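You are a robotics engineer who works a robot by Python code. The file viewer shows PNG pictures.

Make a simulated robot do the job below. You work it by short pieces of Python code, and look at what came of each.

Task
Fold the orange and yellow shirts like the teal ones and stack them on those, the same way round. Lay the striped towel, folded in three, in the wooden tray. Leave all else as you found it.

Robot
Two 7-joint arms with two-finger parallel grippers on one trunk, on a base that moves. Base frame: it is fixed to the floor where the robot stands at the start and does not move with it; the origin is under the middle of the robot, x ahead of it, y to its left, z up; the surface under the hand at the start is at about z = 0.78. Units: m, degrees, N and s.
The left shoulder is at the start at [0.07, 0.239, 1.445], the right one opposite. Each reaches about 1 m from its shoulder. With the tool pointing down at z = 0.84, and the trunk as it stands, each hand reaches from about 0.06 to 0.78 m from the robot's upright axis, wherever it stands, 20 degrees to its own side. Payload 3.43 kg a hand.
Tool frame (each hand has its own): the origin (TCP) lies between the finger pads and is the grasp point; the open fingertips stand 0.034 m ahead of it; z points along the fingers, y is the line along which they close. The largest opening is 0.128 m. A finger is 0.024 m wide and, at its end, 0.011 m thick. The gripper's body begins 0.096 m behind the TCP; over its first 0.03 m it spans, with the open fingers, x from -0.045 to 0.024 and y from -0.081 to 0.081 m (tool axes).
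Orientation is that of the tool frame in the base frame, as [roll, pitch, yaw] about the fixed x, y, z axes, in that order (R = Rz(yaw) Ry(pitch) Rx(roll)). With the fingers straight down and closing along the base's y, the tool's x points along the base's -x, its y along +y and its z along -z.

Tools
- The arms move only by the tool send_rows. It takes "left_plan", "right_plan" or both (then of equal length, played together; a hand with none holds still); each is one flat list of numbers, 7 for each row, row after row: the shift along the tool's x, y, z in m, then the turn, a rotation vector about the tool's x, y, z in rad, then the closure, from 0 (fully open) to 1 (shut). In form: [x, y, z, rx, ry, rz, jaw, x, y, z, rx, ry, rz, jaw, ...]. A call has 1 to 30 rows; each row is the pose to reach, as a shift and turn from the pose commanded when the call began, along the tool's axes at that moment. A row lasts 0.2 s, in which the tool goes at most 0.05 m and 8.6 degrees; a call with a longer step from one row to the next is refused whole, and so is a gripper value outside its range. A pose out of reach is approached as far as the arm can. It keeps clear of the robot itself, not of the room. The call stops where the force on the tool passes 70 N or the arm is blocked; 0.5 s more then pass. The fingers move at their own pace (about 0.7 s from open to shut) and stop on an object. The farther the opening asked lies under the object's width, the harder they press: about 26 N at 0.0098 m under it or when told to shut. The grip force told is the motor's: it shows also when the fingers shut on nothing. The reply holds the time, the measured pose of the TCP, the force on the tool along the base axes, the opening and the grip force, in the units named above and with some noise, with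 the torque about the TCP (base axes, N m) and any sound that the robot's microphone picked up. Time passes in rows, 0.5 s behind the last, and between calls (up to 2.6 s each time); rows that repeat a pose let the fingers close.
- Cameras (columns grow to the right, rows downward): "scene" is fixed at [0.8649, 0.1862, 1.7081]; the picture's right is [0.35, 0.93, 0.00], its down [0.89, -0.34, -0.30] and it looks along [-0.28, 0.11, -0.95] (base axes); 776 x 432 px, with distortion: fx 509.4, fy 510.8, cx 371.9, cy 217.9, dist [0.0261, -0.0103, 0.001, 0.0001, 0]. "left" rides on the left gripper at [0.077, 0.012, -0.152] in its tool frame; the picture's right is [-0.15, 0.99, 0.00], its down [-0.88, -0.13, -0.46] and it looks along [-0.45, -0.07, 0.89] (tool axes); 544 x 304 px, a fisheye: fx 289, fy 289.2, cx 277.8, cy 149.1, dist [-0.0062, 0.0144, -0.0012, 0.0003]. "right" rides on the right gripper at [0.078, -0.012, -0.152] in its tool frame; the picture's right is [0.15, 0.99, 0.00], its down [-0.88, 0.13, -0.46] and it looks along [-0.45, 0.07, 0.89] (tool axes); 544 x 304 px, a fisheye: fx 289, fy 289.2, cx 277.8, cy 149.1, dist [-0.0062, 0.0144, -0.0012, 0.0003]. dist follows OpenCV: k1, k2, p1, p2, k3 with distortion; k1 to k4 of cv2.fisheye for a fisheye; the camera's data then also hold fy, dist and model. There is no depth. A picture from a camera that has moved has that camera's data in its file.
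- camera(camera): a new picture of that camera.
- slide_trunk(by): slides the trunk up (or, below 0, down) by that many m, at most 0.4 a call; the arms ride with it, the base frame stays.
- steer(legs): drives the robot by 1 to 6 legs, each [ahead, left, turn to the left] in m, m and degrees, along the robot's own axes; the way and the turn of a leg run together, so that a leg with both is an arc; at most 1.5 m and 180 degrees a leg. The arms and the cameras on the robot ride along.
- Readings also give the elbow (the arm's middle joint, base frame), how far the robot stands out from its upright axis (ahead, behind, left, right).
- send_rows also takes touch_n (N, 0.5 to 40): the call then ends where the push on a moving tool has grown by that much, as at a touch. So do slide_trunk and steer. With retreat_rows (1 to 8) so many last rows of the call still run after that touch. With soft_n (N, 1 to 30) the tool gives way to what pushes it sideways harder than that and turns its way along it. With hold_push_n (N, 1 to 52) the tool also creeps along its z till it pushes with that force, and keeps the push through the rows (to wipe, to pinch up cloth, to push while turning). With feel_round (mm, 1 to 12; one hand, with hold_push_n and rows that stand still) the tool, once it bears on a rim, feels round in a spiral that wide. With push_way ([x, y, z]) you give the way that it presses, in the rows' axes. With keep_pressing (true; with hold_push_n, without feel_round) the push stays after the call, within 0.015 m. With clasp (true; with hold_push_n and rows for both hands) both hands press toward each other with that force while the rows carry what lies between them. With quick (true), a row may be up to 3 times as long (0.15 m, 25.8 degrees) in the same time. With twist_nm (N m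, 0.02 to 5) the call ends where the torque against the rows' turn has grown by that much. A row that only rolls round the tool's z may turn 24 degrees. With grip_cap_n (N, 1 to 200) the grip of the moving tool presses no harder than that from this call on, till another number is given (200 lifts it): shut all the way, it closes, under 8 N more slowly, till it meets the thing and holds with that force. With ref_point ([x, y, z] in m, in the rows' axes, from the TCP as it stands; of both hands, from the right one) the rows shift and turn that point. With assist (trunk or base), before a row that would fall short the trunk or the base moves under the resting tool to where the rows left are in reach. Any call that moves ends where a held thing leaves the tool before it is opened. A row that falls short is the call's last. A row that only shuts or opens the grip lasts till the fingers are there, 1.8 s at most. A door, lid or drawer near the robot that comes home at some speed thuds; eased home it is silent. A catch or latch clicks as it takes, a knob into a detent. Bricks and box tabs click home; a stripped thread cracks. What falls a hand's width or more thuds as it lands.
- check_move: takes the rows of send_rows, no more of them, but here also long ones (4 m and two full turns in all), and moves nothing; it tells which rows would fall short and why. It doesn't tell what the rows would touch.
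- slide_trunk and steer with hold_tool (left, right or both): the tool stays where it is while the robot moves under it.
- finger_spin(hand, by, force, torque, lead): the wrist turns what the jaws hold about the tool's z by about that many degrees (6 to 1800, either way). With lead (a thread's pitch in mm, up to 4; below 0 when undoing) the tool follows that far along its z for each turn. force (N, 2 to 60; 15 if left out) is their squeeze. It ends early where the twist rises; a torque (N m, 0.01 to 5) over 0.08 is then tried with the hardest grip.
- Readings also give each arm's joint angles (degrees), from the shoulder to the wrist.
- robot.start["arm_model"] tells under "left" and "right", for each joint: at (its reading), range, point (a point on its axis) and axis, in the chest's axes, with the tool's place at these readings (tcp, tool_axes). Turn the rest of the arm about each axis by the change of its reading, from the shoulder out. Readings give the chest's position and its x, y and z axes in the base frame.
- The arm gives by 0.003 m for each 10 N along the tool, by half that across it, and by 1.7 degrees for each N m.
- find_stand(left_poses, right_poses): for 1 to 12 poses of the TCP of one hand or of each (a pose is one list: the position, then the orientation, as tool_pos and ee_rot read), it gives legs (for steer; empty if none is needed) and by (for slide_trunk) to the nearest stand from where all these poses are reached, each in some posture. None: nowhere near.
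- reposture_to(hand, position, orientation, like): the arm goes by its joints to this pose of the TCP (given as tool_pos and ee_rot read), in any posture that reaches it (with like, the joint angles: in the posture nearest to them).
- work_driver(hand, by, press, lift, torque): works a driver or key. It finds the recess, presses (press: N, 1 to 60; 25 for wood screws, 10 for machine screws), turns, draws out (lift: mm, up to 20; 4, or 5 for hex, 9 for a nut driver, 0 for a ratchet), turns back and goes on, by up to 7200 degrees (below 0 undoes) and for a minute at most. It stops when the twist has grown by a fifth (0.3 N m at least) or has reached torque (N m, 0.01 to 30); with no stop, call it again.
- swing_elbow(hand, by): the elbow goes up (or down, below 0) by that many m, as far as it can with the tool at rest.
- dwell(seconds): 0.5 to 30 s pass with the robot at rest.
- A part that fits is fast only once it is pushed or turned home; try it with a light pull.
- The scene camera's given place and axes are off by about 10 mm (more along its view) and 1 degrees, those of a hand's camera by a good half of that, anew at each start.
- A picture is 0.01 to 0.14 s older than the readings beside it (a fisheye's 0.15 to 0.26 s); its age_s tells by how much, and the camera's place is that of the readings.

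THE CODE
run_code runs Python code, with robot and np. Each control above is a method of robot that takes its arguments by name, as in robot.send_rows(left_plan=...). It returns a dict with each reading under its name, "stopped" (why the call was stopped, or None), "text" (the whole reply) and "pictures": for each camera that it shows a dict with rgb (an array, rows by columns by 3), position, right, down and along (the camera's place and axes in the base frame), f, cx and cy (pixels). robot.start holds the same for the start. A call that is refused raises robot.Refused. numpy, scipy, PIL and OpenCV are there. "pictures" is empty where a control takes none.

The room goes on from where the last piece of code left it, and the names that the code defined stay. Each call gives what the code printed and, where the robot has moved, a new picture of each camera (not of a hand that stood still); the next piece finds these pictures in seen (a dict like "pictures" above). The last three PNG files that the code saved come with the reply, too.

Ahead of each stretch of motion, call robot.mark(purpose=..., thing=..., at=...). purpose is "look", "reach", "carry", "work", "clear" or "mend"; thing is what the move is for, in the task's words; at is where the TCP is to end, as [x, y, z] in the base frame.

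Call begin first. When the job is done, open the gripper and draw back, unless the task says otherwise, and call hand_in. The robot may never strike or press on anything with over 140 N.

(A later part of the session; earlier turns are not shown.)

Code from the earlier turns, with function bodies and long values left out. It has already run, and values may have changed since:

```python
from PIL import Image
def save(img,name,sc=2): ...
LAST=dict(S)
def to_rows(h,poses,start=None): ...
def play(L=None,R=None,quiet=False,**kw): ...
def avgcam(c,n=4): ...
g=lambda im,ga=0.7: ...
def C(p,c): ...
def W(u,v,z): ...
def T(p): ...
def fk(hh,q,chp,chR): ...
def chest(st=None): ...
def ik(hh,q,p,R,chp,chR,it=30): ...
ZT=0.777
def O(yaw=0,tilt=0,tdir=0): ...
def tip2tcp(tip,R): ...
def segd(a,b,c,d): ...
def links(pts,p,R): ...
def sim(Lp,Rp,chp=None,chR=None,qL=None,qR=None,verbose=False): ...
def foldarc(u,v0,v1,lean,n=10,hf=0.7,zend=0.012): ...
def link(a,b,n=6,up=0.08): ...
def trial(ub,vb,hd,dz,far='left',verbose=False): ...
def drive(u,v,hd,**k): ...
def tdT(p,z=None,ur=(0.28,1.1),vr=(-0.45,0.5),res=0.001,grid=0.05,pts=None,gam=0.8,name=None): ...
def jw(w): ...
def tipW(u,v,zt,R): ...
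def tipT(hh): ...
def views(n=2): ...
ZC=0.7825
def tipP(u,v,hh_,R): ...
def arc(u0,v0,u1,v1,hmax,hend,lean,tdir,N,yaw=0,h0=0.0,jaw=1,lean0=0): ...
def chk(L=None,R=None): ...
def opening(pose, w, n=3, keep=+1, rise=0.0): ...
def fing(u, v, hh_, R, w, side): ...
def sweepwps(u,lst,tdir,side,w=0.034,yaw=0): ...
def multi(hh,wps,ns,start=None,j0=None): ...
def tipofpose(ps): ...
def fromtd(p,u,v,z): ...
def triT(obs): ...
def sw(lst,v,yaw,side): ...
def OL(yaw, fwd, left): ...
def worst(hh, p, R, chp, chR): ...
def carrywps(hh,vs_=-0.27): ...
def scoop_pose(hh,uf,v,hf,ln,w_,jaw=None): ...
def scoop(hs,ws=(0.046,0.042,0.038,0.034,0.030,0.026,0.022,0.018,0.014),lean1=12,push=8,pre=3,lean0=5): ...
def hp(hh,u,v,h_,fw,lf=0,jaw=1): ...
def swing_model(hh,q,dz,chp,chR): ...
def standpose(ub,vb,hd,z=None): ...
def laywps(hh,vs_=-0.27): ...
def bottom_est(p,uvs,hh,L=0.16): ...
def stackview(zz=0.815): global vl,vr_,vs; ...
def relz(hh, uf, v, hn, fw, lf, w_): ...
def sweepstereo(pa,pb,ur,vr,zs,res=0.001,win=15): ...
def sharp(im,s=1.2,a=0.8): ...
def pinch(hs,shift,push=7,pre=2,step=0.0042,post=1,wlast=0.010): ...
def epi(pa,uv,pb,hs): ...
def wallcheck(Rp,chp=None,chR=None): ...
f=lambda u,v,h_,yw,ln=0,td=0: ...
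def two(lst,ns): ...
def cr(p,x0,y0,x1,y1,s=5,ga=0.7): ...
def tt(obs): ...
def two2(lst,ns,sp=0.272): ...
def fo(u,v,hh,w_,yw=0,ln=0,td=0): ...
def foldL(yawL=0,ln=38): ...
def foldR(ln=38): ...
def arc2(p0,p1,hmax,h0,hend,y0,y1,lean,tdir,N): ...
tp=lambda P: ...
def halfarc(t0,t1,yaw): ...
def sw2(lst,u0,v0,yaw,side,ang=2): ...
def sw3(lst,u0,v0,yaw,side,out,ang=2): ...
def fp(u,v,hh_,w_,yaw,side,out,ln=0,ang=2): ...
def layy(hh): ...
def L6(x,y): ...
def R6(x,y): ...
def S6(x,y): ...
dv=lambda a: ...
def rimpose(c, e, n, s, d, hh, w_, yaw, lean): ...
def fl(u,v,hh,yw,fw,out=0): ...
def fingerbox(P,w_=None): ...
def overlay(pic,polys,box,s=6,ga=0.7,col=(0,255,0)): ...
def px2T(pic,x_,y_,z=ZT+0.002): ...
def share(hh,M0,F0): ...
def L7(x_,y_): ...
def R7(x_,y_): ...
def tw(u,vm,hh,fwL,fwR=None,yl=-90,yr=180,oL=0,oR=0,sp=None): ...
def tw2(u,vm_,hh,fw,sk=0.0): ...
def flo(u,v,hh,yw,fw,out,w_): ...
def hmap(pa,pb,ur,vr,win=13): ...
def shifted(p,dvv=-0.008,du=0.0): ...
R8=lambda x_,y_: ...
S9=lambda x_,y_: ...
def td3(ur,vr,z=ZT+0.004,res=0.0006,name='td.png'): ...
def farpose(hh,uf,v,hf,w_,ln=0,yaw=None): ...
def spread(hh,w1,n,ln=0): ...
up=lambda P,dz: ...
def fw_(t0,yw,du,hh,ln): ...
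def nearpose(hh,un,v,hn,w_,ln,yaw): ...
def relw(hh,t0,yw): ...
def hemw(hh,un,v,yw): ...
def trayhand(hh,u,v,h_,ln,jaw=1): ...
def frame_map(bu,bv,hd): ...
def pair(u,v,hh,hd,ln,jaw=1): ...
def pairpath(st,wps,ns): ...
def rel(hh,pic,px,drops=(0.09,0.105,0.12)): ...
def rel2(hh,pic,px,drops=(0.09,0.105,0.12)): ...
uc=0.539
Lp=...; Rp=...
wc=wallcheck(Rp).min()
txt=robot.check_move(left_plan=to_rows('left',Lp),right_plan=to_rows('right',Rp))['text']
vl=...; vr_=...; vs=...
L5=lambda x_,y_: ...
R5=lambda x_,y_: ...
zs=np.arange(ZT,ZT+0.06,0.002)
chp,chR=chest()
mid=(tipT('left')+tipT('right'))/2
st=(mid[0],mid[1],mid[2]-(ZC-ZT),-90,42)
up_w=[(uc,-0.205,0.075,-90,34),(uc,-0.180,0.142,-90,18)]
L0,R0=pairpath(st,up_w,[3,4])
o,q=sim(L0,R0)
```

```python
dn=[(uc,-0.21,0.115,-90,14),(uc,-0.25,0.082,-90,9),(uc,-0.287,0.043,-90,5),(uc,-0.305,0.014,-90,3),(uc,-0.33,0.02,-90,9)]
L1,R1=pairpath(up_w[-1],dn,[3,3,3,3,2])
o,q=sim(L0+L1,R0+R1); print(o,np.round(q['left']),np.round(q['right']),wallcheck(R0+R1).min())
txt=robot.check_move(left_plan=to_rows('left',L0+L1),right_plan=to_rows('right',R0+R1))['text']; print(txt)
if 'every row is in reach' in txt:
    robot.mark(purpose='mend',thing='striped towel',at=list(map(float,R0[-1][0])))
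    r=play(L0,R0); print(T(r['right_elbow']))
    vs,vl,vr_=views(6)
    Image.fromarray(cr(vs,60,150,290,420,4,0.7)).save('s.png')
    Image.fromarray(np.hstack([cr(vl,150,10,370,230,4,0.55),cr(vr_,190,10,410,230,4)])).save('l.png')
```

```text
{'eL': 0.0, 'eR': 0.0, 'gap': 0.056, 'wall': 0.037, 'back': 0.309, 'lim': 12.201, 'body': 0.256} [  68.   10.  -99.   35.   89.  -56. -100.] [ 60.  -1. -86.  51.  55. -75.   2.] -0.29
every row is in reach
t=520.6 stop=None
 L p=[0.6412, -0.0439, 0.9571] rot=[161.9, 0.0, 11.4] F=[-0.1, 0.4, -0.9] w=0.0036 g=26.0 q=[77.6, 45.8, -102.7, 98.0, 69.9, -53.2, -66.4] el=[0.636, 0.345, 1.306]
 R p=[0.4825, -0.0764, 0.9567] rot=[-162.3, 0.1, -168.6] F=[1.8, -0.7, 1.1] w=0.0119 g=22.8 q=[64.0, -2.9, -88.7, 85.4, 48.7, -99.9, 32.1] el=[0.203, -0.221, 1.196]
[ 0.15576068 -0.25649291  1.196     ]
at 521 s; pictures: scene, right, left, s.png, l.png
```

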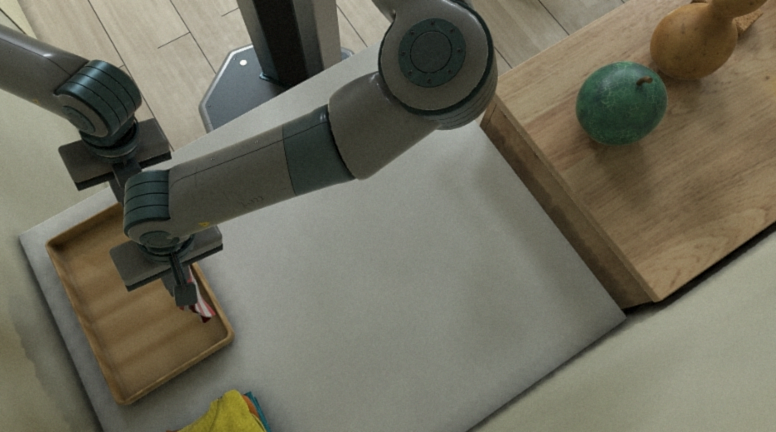

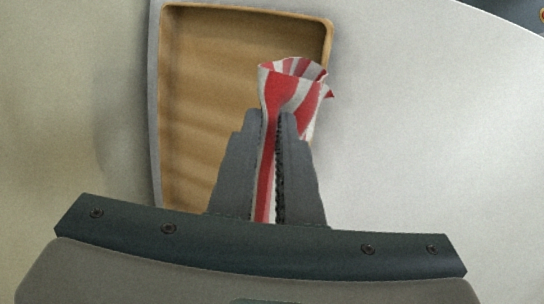

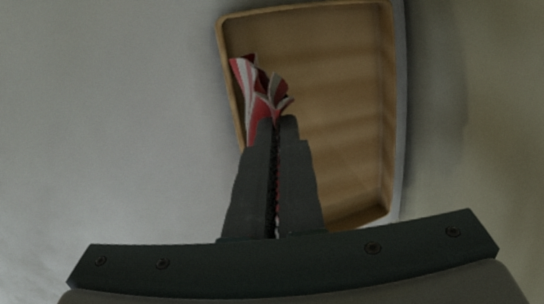

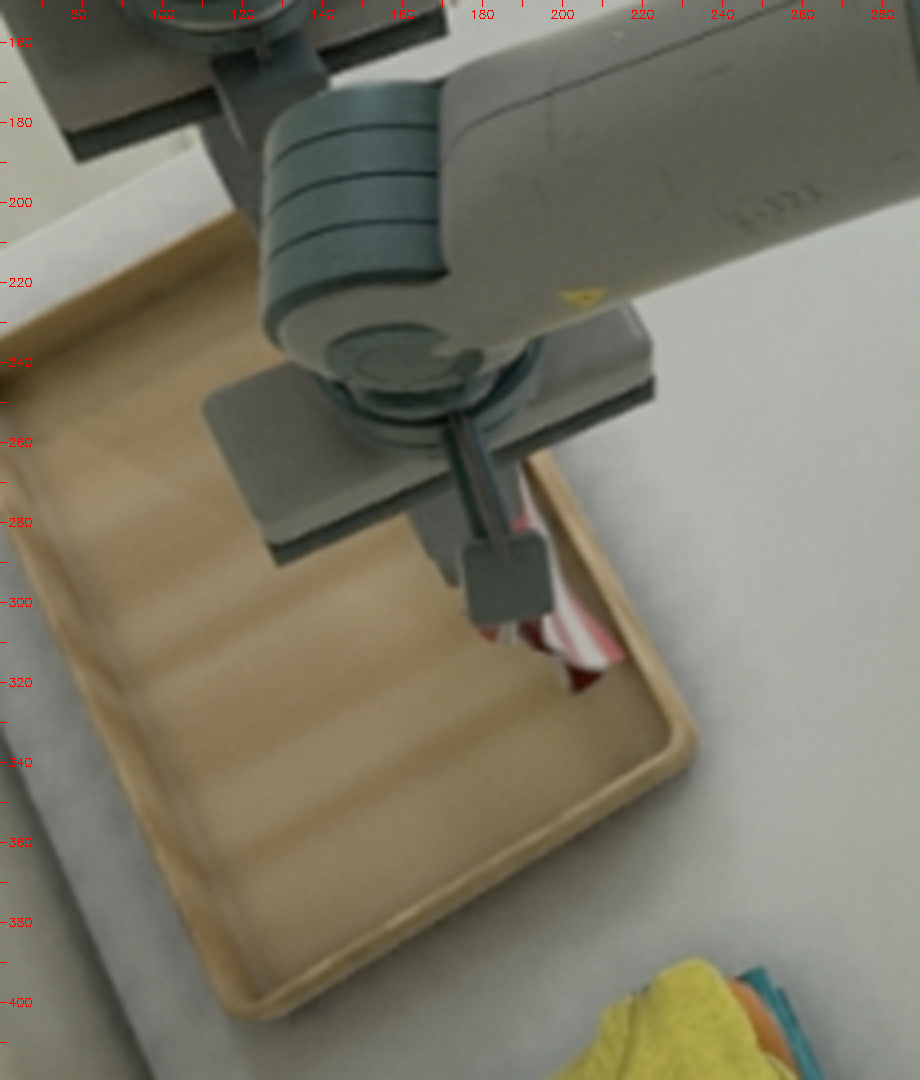

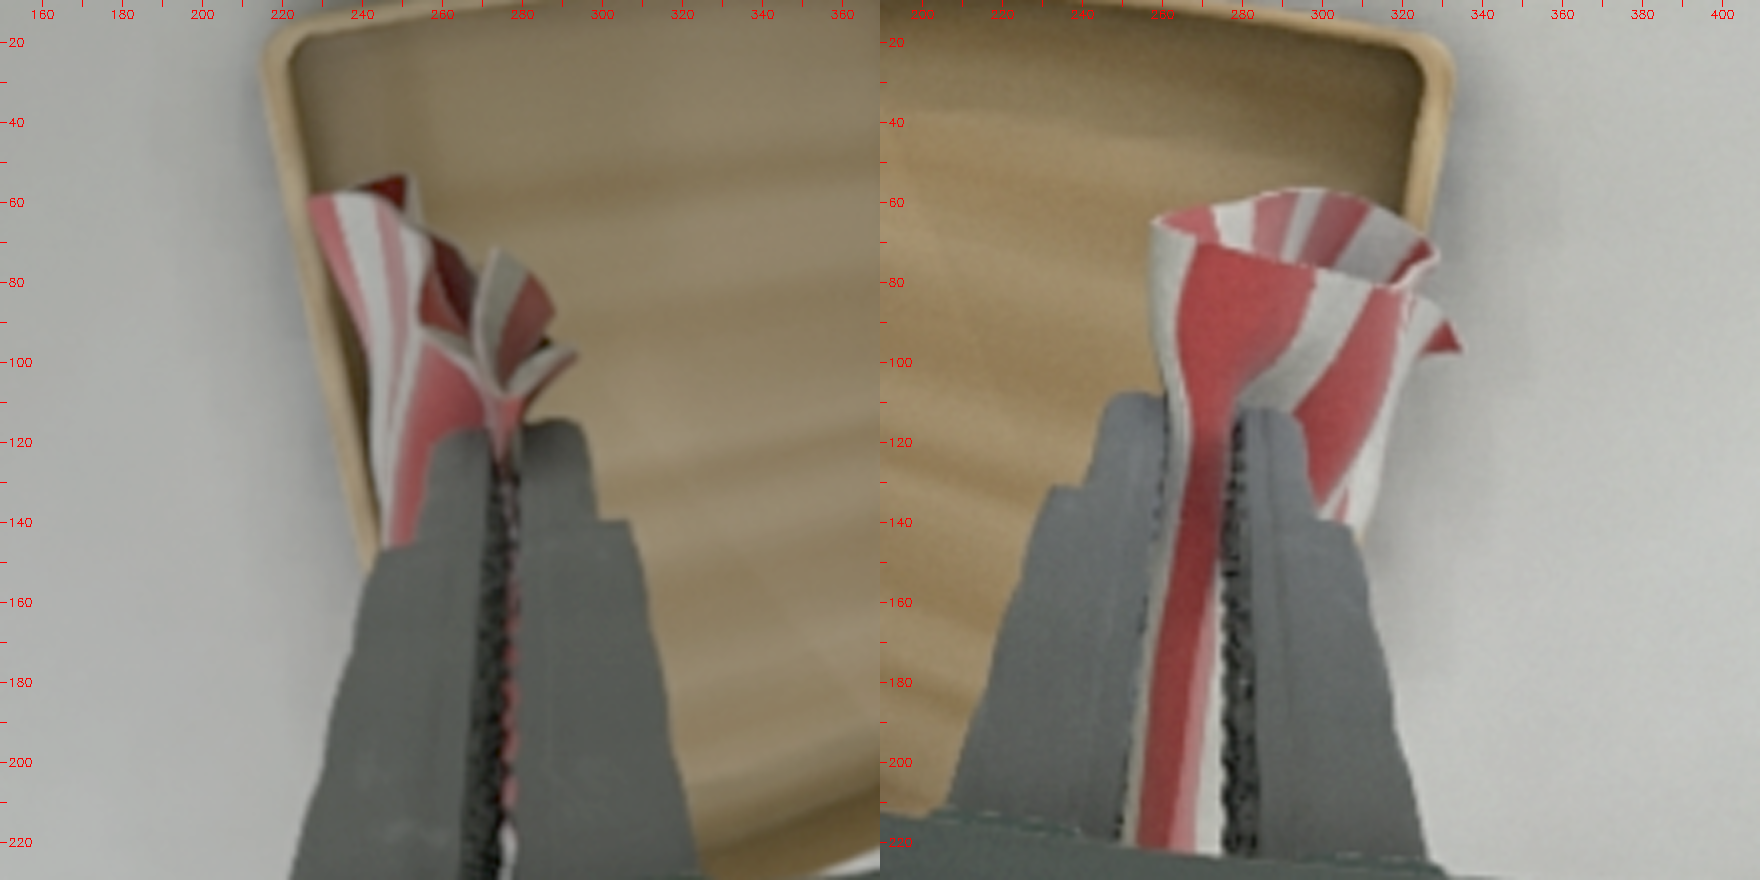

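```python
mid=(tipT('left')+tipT('right'))/2
dn=[(uc,-0.215,0.114,-90,14),(uc,-0.253,0.082,-90,9),(uc,-0.289,0.044,-90,5),(uc,-0.307,0.016,-90,3)]
L1,R1=pairpath((mid[0],mid[1],mid[2]-(ZC-ZT),-90,18),dn,[3,3,3,3])
print(sim(L1,R1)[0],wallcheck(R1).min())
robot.mark(purpose='carry',thing='striped towel',at=list(map(float,R1[-1][0])))
r=play(L1,R1); print(T(r['right_elbow']))
vs,vl,vr_=views(8)
z=ZT+0.018
a=tdT(vl,z,(0.34,0.76),(-0.42,-0.13),0.0006,0.02,gam=0.6); b=tdT(vs,z,(0.34,0.76),(-0.42,-0.13),0.0006,0.02); c=tdT(vr_,z,(0.34,0.76),(-0.42,-0.13),0.0006,0.02)
Image.fromarray(np.hstack([a,b,c])).save('td.png')
Image.fromarray(cr(vl,110,20,340,240,5,0.55)).save('l.png'); Image.fromarray(cr(vr_,210,20,440,240,5,0.7)).save('r.png')
```

```text
{'eL': 0.0, 'eR': 0.0, 'gap': 0.056, 'wall': 0.044, 'back': 0.314, 'lim': 17.19, 'body': 0.304} -0.291
t=524.7 stop=None
 L p=[0.6674, -0.1785, 0.8326] rot=[177.2, -0.1, 11.1] F=[0.2, -0.4, 0.7] w=0.0036 g=25.9 q=[67.8, 10.0, -98.8, 35.5, 87.1, -62.0, -98.1] el=[0.53, 0.113, 1.216]
 R p=[0.5092, -0.2099, 0.8334] rot=[-176.8, 0.2, -168.8] F=[0.1, -0.1, 0.9] w=0.0119 g=23.0 q=[59.3, 0.0, -83.5, 52.5, 58.0, -76.1, 0.7] el=[0.178, -0.228, 1.167]
[ 0.12987369 -0.25845856  1.167     ]
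at 525 s; pictures: scene, right, left, td.png, l.png, r.png
```

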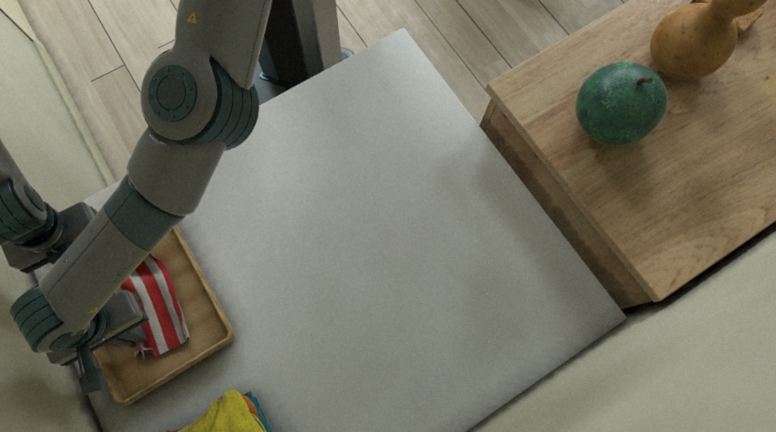

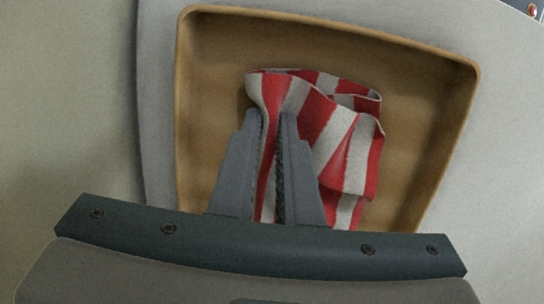

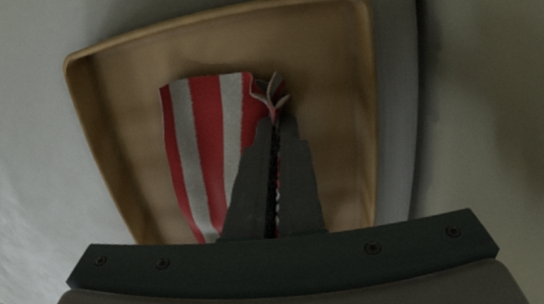

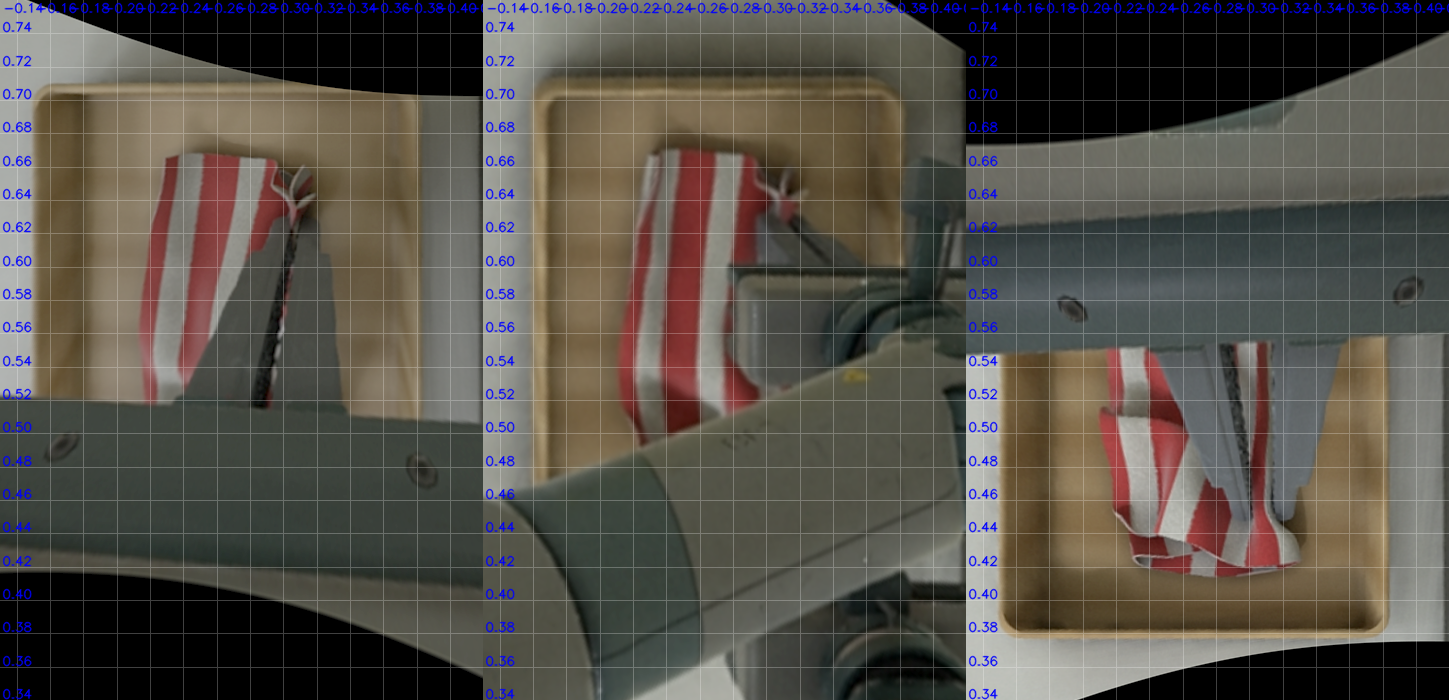

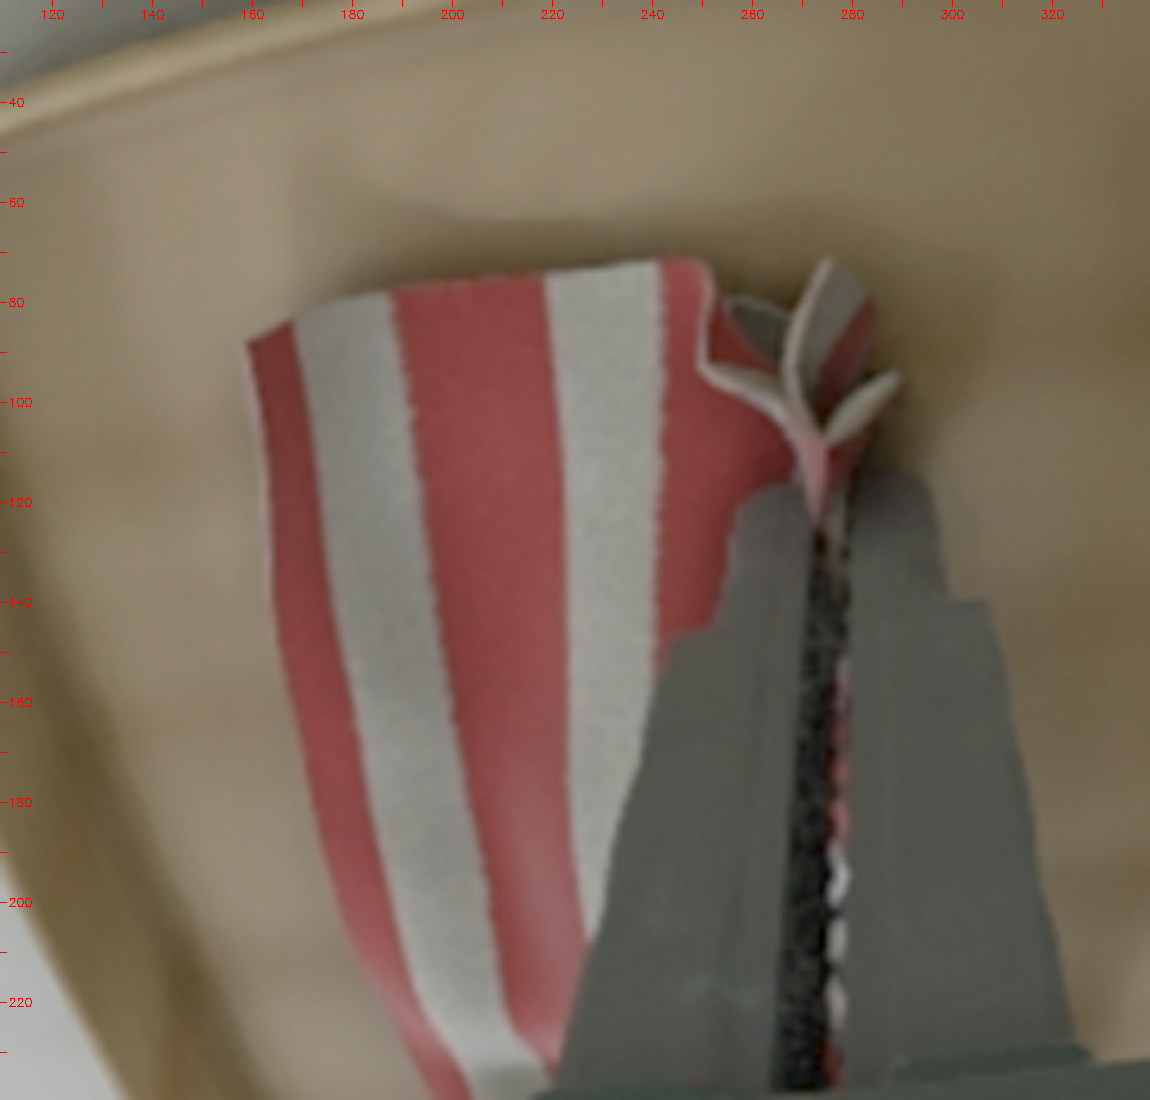

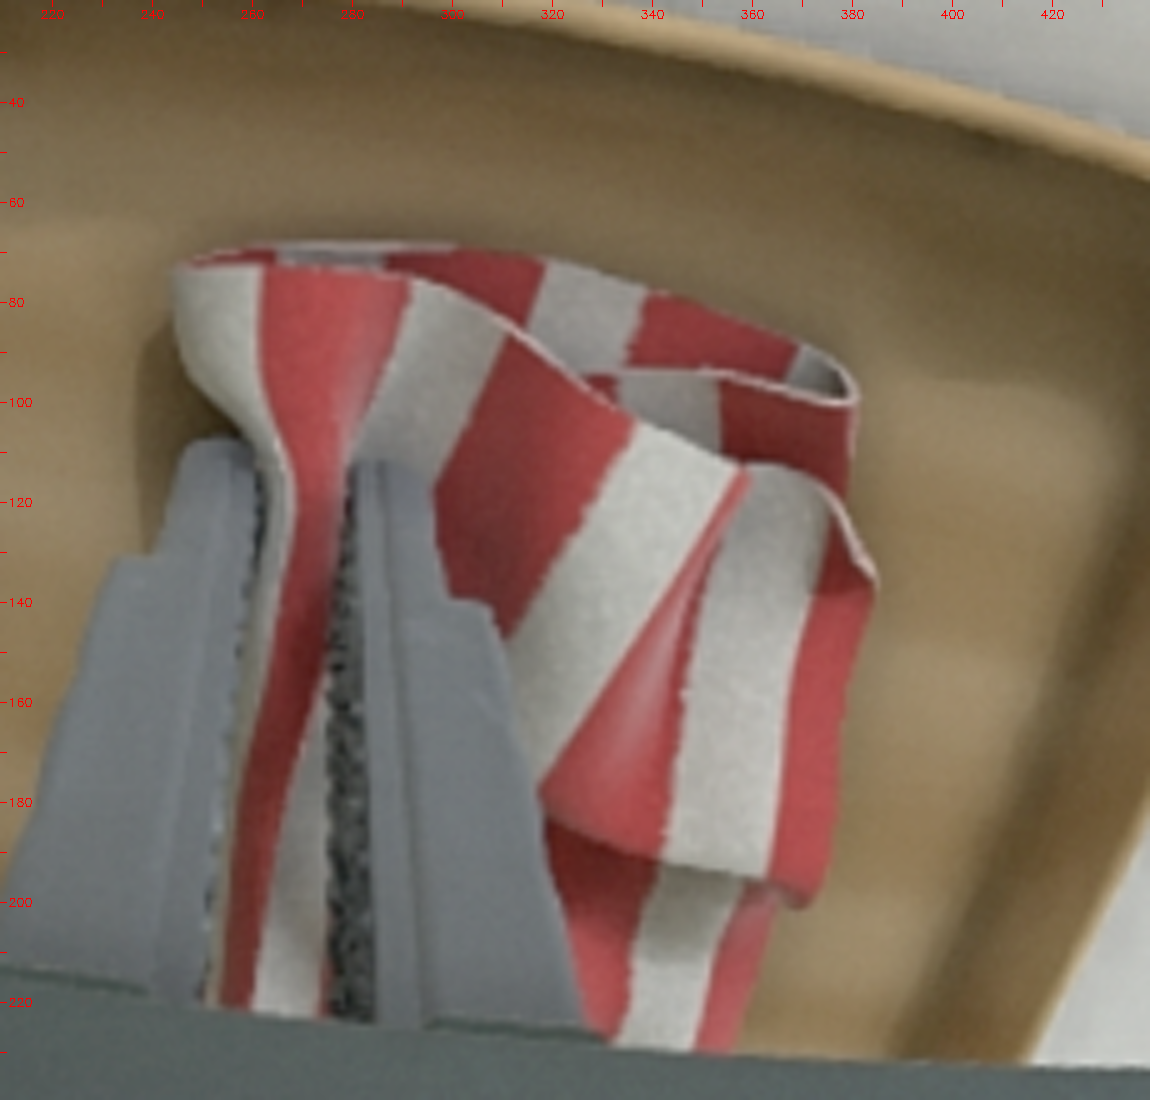

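```python
def trayrel(hh,u,vn,hn,w_,ln):
    # near (+v) finger's inner face at vn
    R=O(-180 if hh=='left' else 0,ln,-90); side=-1 if hh=='left' else 1
    return (fing(u,vn,hn,R,w_,side),R,jw(w_))
tl=tipT('left')-[0,0,ZC-ZT]; tr=tipT('right')-[0,0,ZC-ZT]; print(tl,tr)
t_=trayrel('left',0.6,-0.3,0.02,0.04,0); print(tp(t_)); t_=trayrel('right',0.6,-0.3,0.02,0.04,0); print(tp(t_))
Lw=[trayrel('left',tl[0],-0.305,0.018,0.032,4),trayrel('left',tl[0],-0.326,0.022,0.026,9),trayrel('left',tl[0],-0.328,0.05,0.026,12),trayrel('left',0.615,-0.255,0.13,0.05,10)]
Rw=[trayrel('right',tr[0],-0.302,0.018,0.034,4),trayrel('right',tr[0],-0.325,0.022,0.027,9),trayrel('right',tr[0],-0.327,0.05,0.027,12),trayrel('right',0.465,-0.255,0.13,0.05,10)]
ns=[3,3,2,4]
Lp=multi('left',Lw,ns); Rp=multi('right',Rw,ns)
o,q=sim(Lp,Rp); wc=wallcheck(Rp).min(); print(o,wc)
txt=robot.check_move(left_plan=to_rows('left',Lp),right_plan=to_rows('right',Rp))['text']; print(txt)
if 'every row is in reach' in txt and wc>-0.345 and o['wall']>0.02:
    robot.mark(purpose='clear',thing='striped towel',at=list(map(float,Rp[-1][0])))
    r=play(Lp,Rp); print(T(r['right_elbow']))
    vs,vl,vr_=views(8)
    def tdtray(z=ZT+0.016):
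        a=tdT(vl,z,(0.34,0.76),(-0.42,-0.13),0.0006,0.02,gam=0.6); b=tdT(vs,z,(0.34,0.76),(-0.42,-0.13),0.0006,0.02); c=tdT(vr_,z,(0.34,0.76),(-0.42,-0.13),0.0006,0.02)
        Image.fromarray(np.hstack([a,b,c])).save('td.png')
    tdtray()
    save(g(vl['rgb'],0.55),'l.png',2); save(g(vr_['rgb'],0.7),'r.png',2)
```

```text
[ 0.61953931 -0.30747526  0.01614064] [ 0.45831507 -0.30750493  0.01695322]
[ 0.6  -0.32  0.02]
[ 0.6  -0.32  0.02]
{'eL': 0.0, 'eR': 0.0, 'gap': 0.05, 'wall': 0.027, 'back': 0.335, 'lim': 21.88, 'body': 0.309} -0.305
every row is in reach
t=527.8 stop=None
 L p=[0.6573, -0.1476, 0.95] rot=[170.0, 0.4, 11.6] F=[0.5, 0.0, -0.3] w=0.0495 g=0.2 q=[79.1, 27.8, -102.4, 72.8, 83.6, -60.5, -77.7] el=[0.612, 0.213, 1.301]
 R p=[0.5094, -0.1778, 0.9496] rot=[-169.9, -0.2, -168.8] F=[0.3, -1.2, -0.1] w=0.0498 g=0.0 q=[66.4, 2.5, -84.2, 73.1, 56.2, -90.3, 15.9] el=[0.184, -0.259, 1.214]
[ 0.12968305 -0.29003329  1.214     ]
at 528 s; pictures: scene, right, left, td.png, l.png, r.png
```

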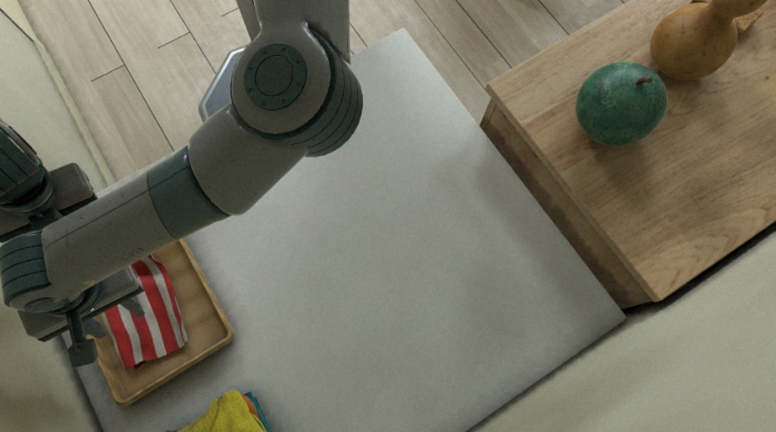

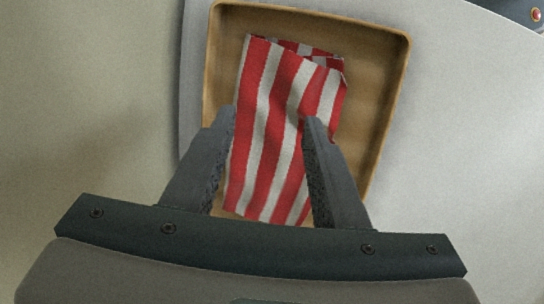

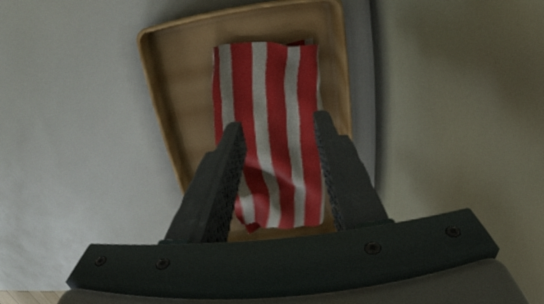

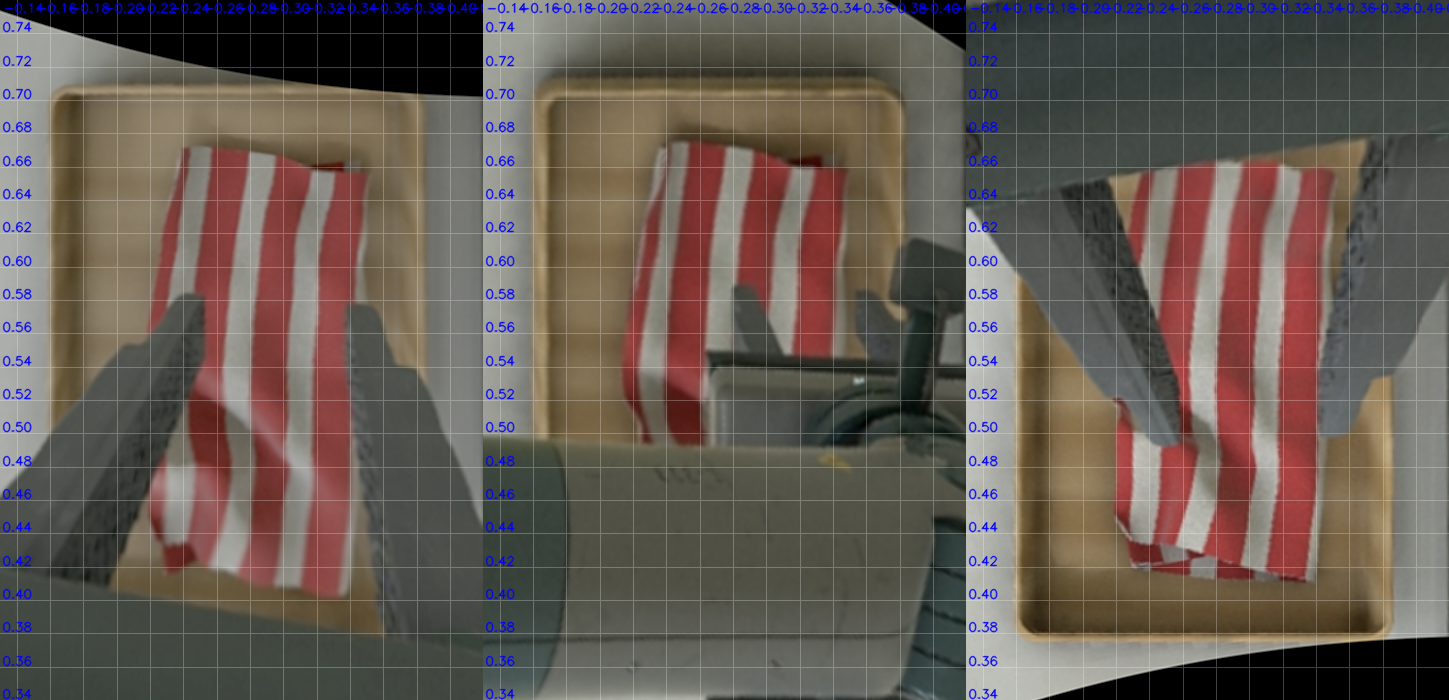

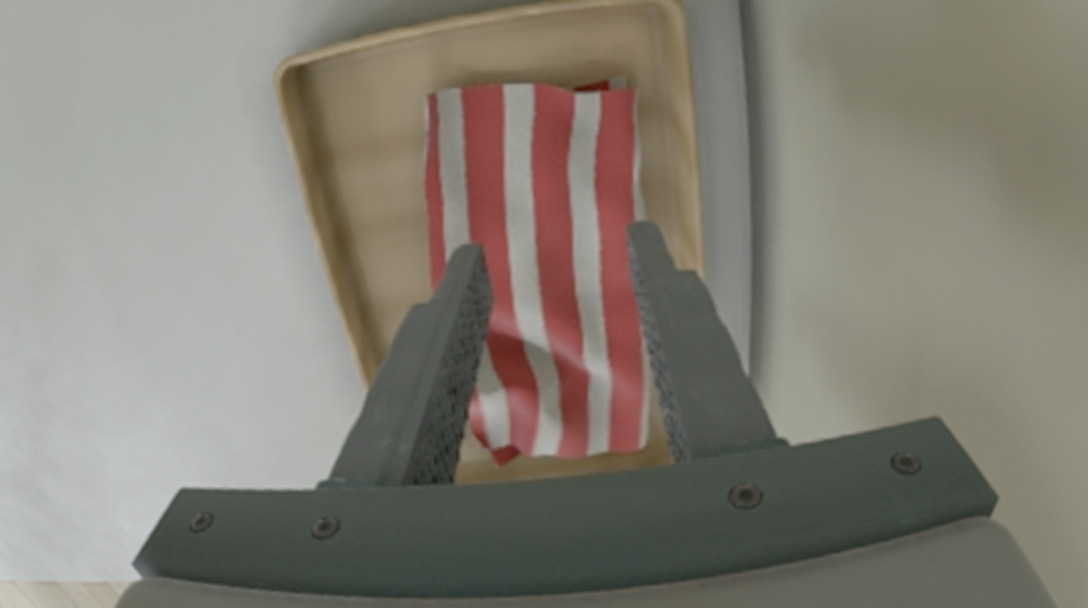

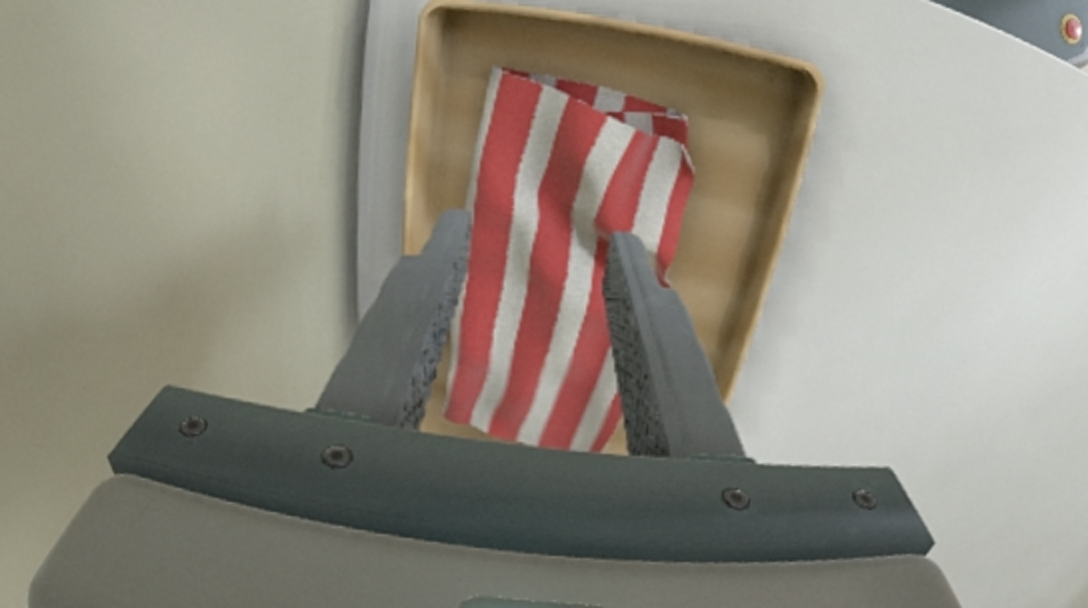

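```python
import inspect
vs,vl,vr_=views(3)
tdtray()
for nm in ('left','right'):
    im=avgcam(nm,2)
    print(type(im), im.keys() if isinstance(im,dict) else None)
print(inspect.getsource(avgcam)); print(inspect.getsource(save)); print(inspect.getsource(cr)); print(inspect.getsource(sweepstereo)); print(zs)
```

```text
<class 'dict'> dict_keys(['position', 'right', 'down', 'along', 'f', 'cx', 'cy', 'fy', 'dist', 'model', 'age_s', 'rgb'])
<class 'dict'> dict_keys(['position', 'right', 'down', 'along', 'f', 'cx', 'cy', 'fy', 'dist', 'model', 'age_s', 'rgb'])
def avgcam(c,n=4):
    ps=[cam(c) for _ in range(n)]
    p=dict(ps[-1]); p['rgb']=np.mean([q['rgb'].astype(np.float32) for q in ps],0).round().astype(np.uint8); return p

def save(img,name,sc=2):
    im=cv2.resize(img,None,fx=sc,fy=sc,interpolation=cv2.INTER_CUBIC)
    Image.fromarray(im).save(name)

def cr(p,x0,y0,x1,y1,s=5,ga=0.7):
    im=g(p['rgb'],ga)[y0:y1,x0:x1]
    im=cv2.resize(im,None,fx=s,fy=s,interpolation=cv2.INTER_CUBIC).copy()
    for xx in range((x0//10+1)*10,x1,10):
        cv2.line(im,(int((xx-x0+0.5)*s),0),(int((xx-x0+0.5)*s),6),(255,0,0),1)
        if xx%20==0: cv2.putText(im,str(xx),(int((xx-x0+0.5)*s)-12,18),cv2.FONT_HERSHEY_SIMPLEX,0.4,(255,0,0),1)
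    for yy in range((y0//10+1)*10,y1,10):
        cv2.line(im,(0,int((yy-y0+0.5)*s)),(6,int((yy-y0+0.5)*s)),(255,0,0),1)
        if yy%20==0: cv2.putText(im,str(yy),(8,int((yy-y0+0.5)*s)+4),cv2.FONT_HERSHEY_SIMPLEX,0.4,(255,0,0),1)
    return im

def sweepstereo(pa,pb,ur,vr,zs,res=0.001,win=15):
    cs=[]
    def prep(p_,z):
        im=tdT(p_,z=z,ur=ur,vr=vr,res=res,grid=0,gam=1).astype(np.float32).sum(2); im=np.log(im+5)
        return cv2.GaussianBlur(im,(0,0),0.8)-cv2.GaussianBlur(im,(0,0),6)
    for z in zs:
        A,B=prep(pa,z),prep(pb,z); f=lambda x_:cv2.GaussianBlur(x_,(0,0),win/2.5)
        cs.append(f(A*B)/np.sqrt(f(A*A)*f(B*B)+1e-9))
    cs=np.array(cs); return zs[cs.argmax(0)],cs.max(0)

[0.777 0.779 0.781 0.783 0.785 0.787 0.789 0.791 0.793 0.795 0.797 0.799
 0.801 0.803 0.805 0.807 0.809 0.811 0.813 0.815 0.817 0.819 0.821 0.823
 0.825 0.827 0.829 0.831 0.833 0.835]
at 528 s; pictures: td.png
```

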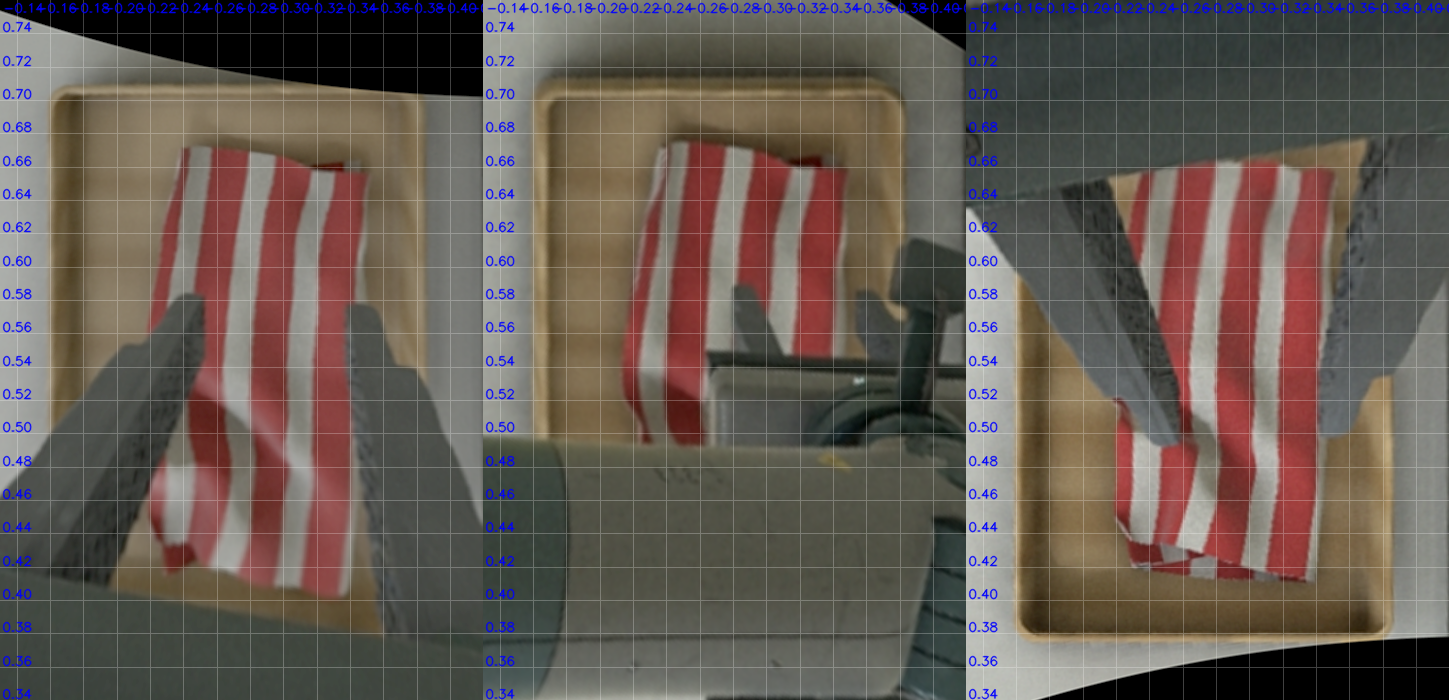

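```python
a=avgcam('left',3); b=avgcam('right',3); c=avgcam('scene',3)
save(g(a['rgb'],0.7),'l.png',2.5); save(g(b['rgb'],0.8),'r.png',2.5)
hmap(vl,vr_,(0.40,0.68),(-0.36,-0.19))
```

```text
-190 -200 -210 -220 -230 -240 -250 -260 -270 -280 -290 -300 -310 -320 -330 -340 -350
0.680    .    .    .    .    .    .    .    .    .    .    .    .    .    .    .    .    .
0.670    .    .    .    .    .    .    .    .    .    7    7    .    .    .    .    .    .
0.660    .    .    .    .    .    .   -3   -3    3    5    7    .    .    .    .    .    .
0.650    .    .    .    .    .    .    3   -1    3    3    7    7   15   13   13    .    7
0.640    .    .    .    .    .   13    5    3    3    3    7    9    9    9    9   11    .
0.630    .    .    .    .    .   13    3    1    3    3    7   11    9    9    9   21    .
0.620    .    .    .    .    .   13    5    3    3    1    7    9    9    9    9   21    .
0.610    .    .    .    .    .   15    5    5    3    3    3    1    5   11    9   17   13
0.600    .    .    .    .    .   15    7    5    5    7    7    5    1   13    9   15    7
0.590    .    .    .    .    .    .    3    5    9   11   11    7    7   15   -5    7   -3
0.580    .    .    .    .    .    .    .    5    9   13   13    7    7   13   -3   -5   -5
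0.570    .    .    .    .    .    .    .    .    9   15   13    5    7   13    1    .    .
0.560    .    .    .    .    .    .    .   15    9   15   15    3    5   11    .    .    .
0.550    .    .    .    .    .    .    .   15   11   17   11    3   11   11   -3    .    .
0.540    .    .    .    .    .    .    .    .   17   17   15   13   13   11   -5    .    .
0.530    .    .    .    .    .    .    .    .   15   15   19   19   23   13   -5    .    .
0.520    .    .    .    .    .    .    .    .    9    7   15   21   19   13   -5    .    .
0.510    .    .    .    .    .    .    .    9    9    7    .   17   17   15   -5    .    .
0.500    .    .    .    .    .    .    .   11    .    .   53   53   19   19   -5    .    .
0.490    .    .    .    .    .    .    .    .    .    9   11   49   17   17   27    .    .
0.480    .    .    .    .    .   27   33   27   25   15   13   13   13    9   25   15    .
0.470    .    .    .    .    .   27   27   27   27   23   15    9   11   19    .    1    .
0.460    .    .    .    .    .   15   19   25   27   27   15    9   13   15   21    .    .
0.450    .    .    .    .   17   11   15   25   27   29   23   15   15   17   19   23    .
0.440    .    .    .    .    .   11    .   23   25   27   23   19   21   23   19   23    .
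0.430    .    .    .    .    .   11    .    .    .    .   23   21   21   21   17   21    .
0.420    .    .    .    .    .    .    .    .    .    .   23    .    .    .   21   19    .
0.410    .    .    .    .    .    .    .    .    .    .    .    .    .    .    .    .    .
at 528 s; pictures: l.png, r.png
```

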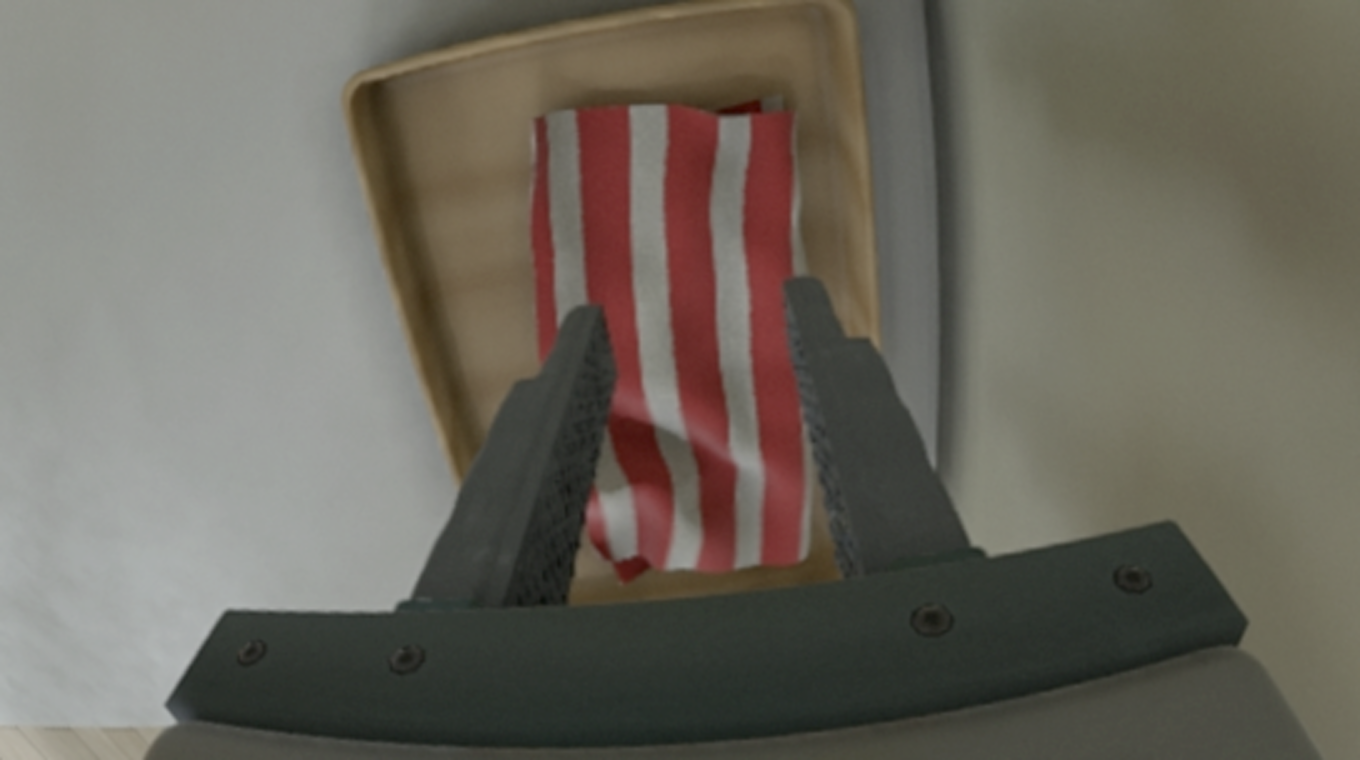

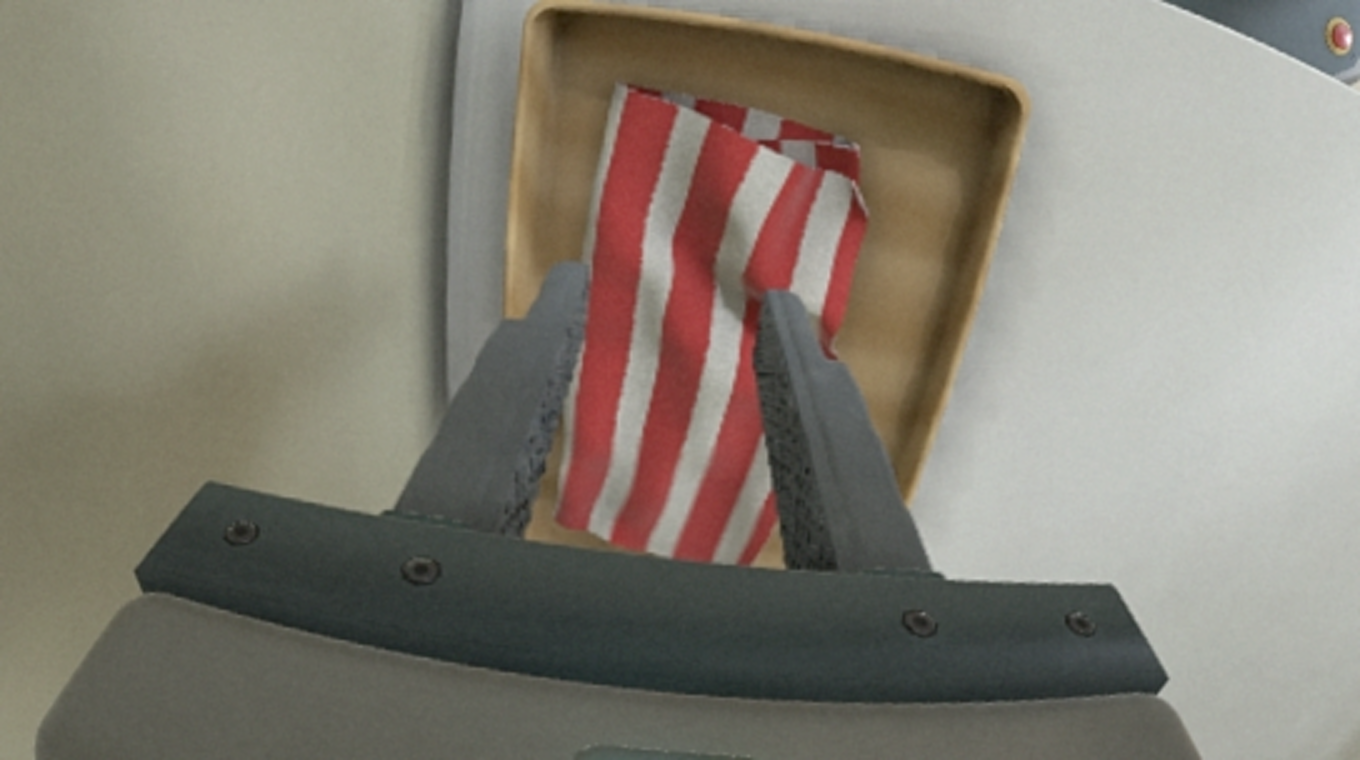

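```python
RL_=O(-180,5,180); RR_=O(0,5,0)
print(RL_.apply([0,0,1]),RR_.apply([0,0,1]))
Lp=multi('left',[(tipP(0.603,-0.256,0.07,RL_),RL_,jw(0.014)),(tipP(0.60,-0.255,0.017,RL_),RL_,jw(0.014))],[4,4])
Rp=multi('right',[(tipP(0.468,-0.247,0.07,RR_),RR_,jw(0.014)),(tipP(0.468,-0.245,0.02,RR_),RR_,jw(0.014))],[4,4])
Rp2=multi('right',[(tipP(0.468,-0.245,0.008,RR_),RR_,jw(0.014)),(tipP(0.44,-0.245,0.008,RR_),RR_,jw(0.014))],[2,4],start=Rp[-1][:2],j0=jw(0.014))
print(sim(Lp,Rp+Rp2)[0], wallcheck(Rp+Rp2).min())
print(sim(None,None) if False else '', T(LAST['right_elbow']) if 'right_elbow' in LAST else [k for k in LAST if 'elbow' in k])
```

```text
[-0.0854662  -0.01707783 -0.9961947 ] [ 0.0854662   0.01707783 -0.9961947 ]
{'eL': 0.0, 'eR': 0.0, 'gap': 0.053, 'wall': 0.084, 'back': 0.336, 'lim': 23.935, 'body': 0.305} -0.305
 [ 0.12968305 -0.29003329  1.214     ]
at 528 s; pictures: none, as the robot has not moved
```

```python
robot.mark(purpose='reach',thing='striped towel',at=list(map(float,Rp[-1][0])))
r=play(Lp,Rp)
print(tipT('left'),tipT('right'))
robot.mark(purpose='work',thing='striped towel',at=list(map(float,tipP(0.60,-0.255,0.008,RL_))))
r=play([Lp[-1]]*5,None,hold_push_n=7,keep_pressing=True)
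print(r['text'][-400:]); print(tipT('left'),tipT('right'))
```

```text
t=530.0 stop=None
 L p=[0.6409, -0.1305, 0.8341] rot=[179.8, 4.8, 11.4] F=[0.0, -0.1, 0.1] w=0.0139 g=0.0 q=[69.1, 18.7, -102.2, 51.6, 90.6, -62.8, -91.7] el=[0.568, 0.165, 1.228]
 R p=[0.5041, -0.1484, 0.8366] rot=[179.9, 5.1, -168.7] F=[-1.0, 0.1, 1.1] w=0.0139 g=0.1 q=[56.1, 2.2, -82.1, 64.0, 55.9, -75.5, 8.0] el=[0.159, -0.232, 1.147]
[ 0.60006014 -0.25367574  0.02321945] [ 0.46827184 -0.24424033  0.02573466]
t=531.3 stop=None
 L p=[0.6405, -0.1324, 0.8231] rot=[179.9, 4.9, 10.9] F=[0.2, -0.1, 1.3] w=0.0139 g=0.1 q=[68.0, 17.4, -101.8, 48.8, 90.7, -62.5, -93.8] el=[0.561, 0.159, 1.22]
 R p=[0.5039, -0.1487, 0.8365] rot=[179.8, 5.1, -168.7] F=[-1.0, 0.2, 1.3] w=0.0139 g=0.0 q=[56.1, 2.2, -82.1, 64.0, 55.9, -75.5, 8.0] el=[0.159, -0.233, 1.147]
2.1, 64.0, 55.9, -75.5, 8.0]
right_elbow: [0.159, -0.233, 1.147]
left joints allow a turn about the tool's z of: [70.0, -260.0]
trunk travel left (down, up): [-0.863, 0.077]
robot x, y, heading: [-0.0025, 0.226, -43.3]
stands out: [0.8, 0.3, 0.42, 0.3]
chest position: [0.004, 0.2197, 1.3822]
chest axes: [[0.7305, -0.6829, -0.0049], [0.6829, 0.7305, -0.0007], [0.0041, -0.0028, 1.0]]
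stops so far: 1
[ 0.5992359  -0.25537595  0.01222431] [ 0.46801692 -0.24443598  0.02563481]
at 531 s; pictures: scene, right, left
```

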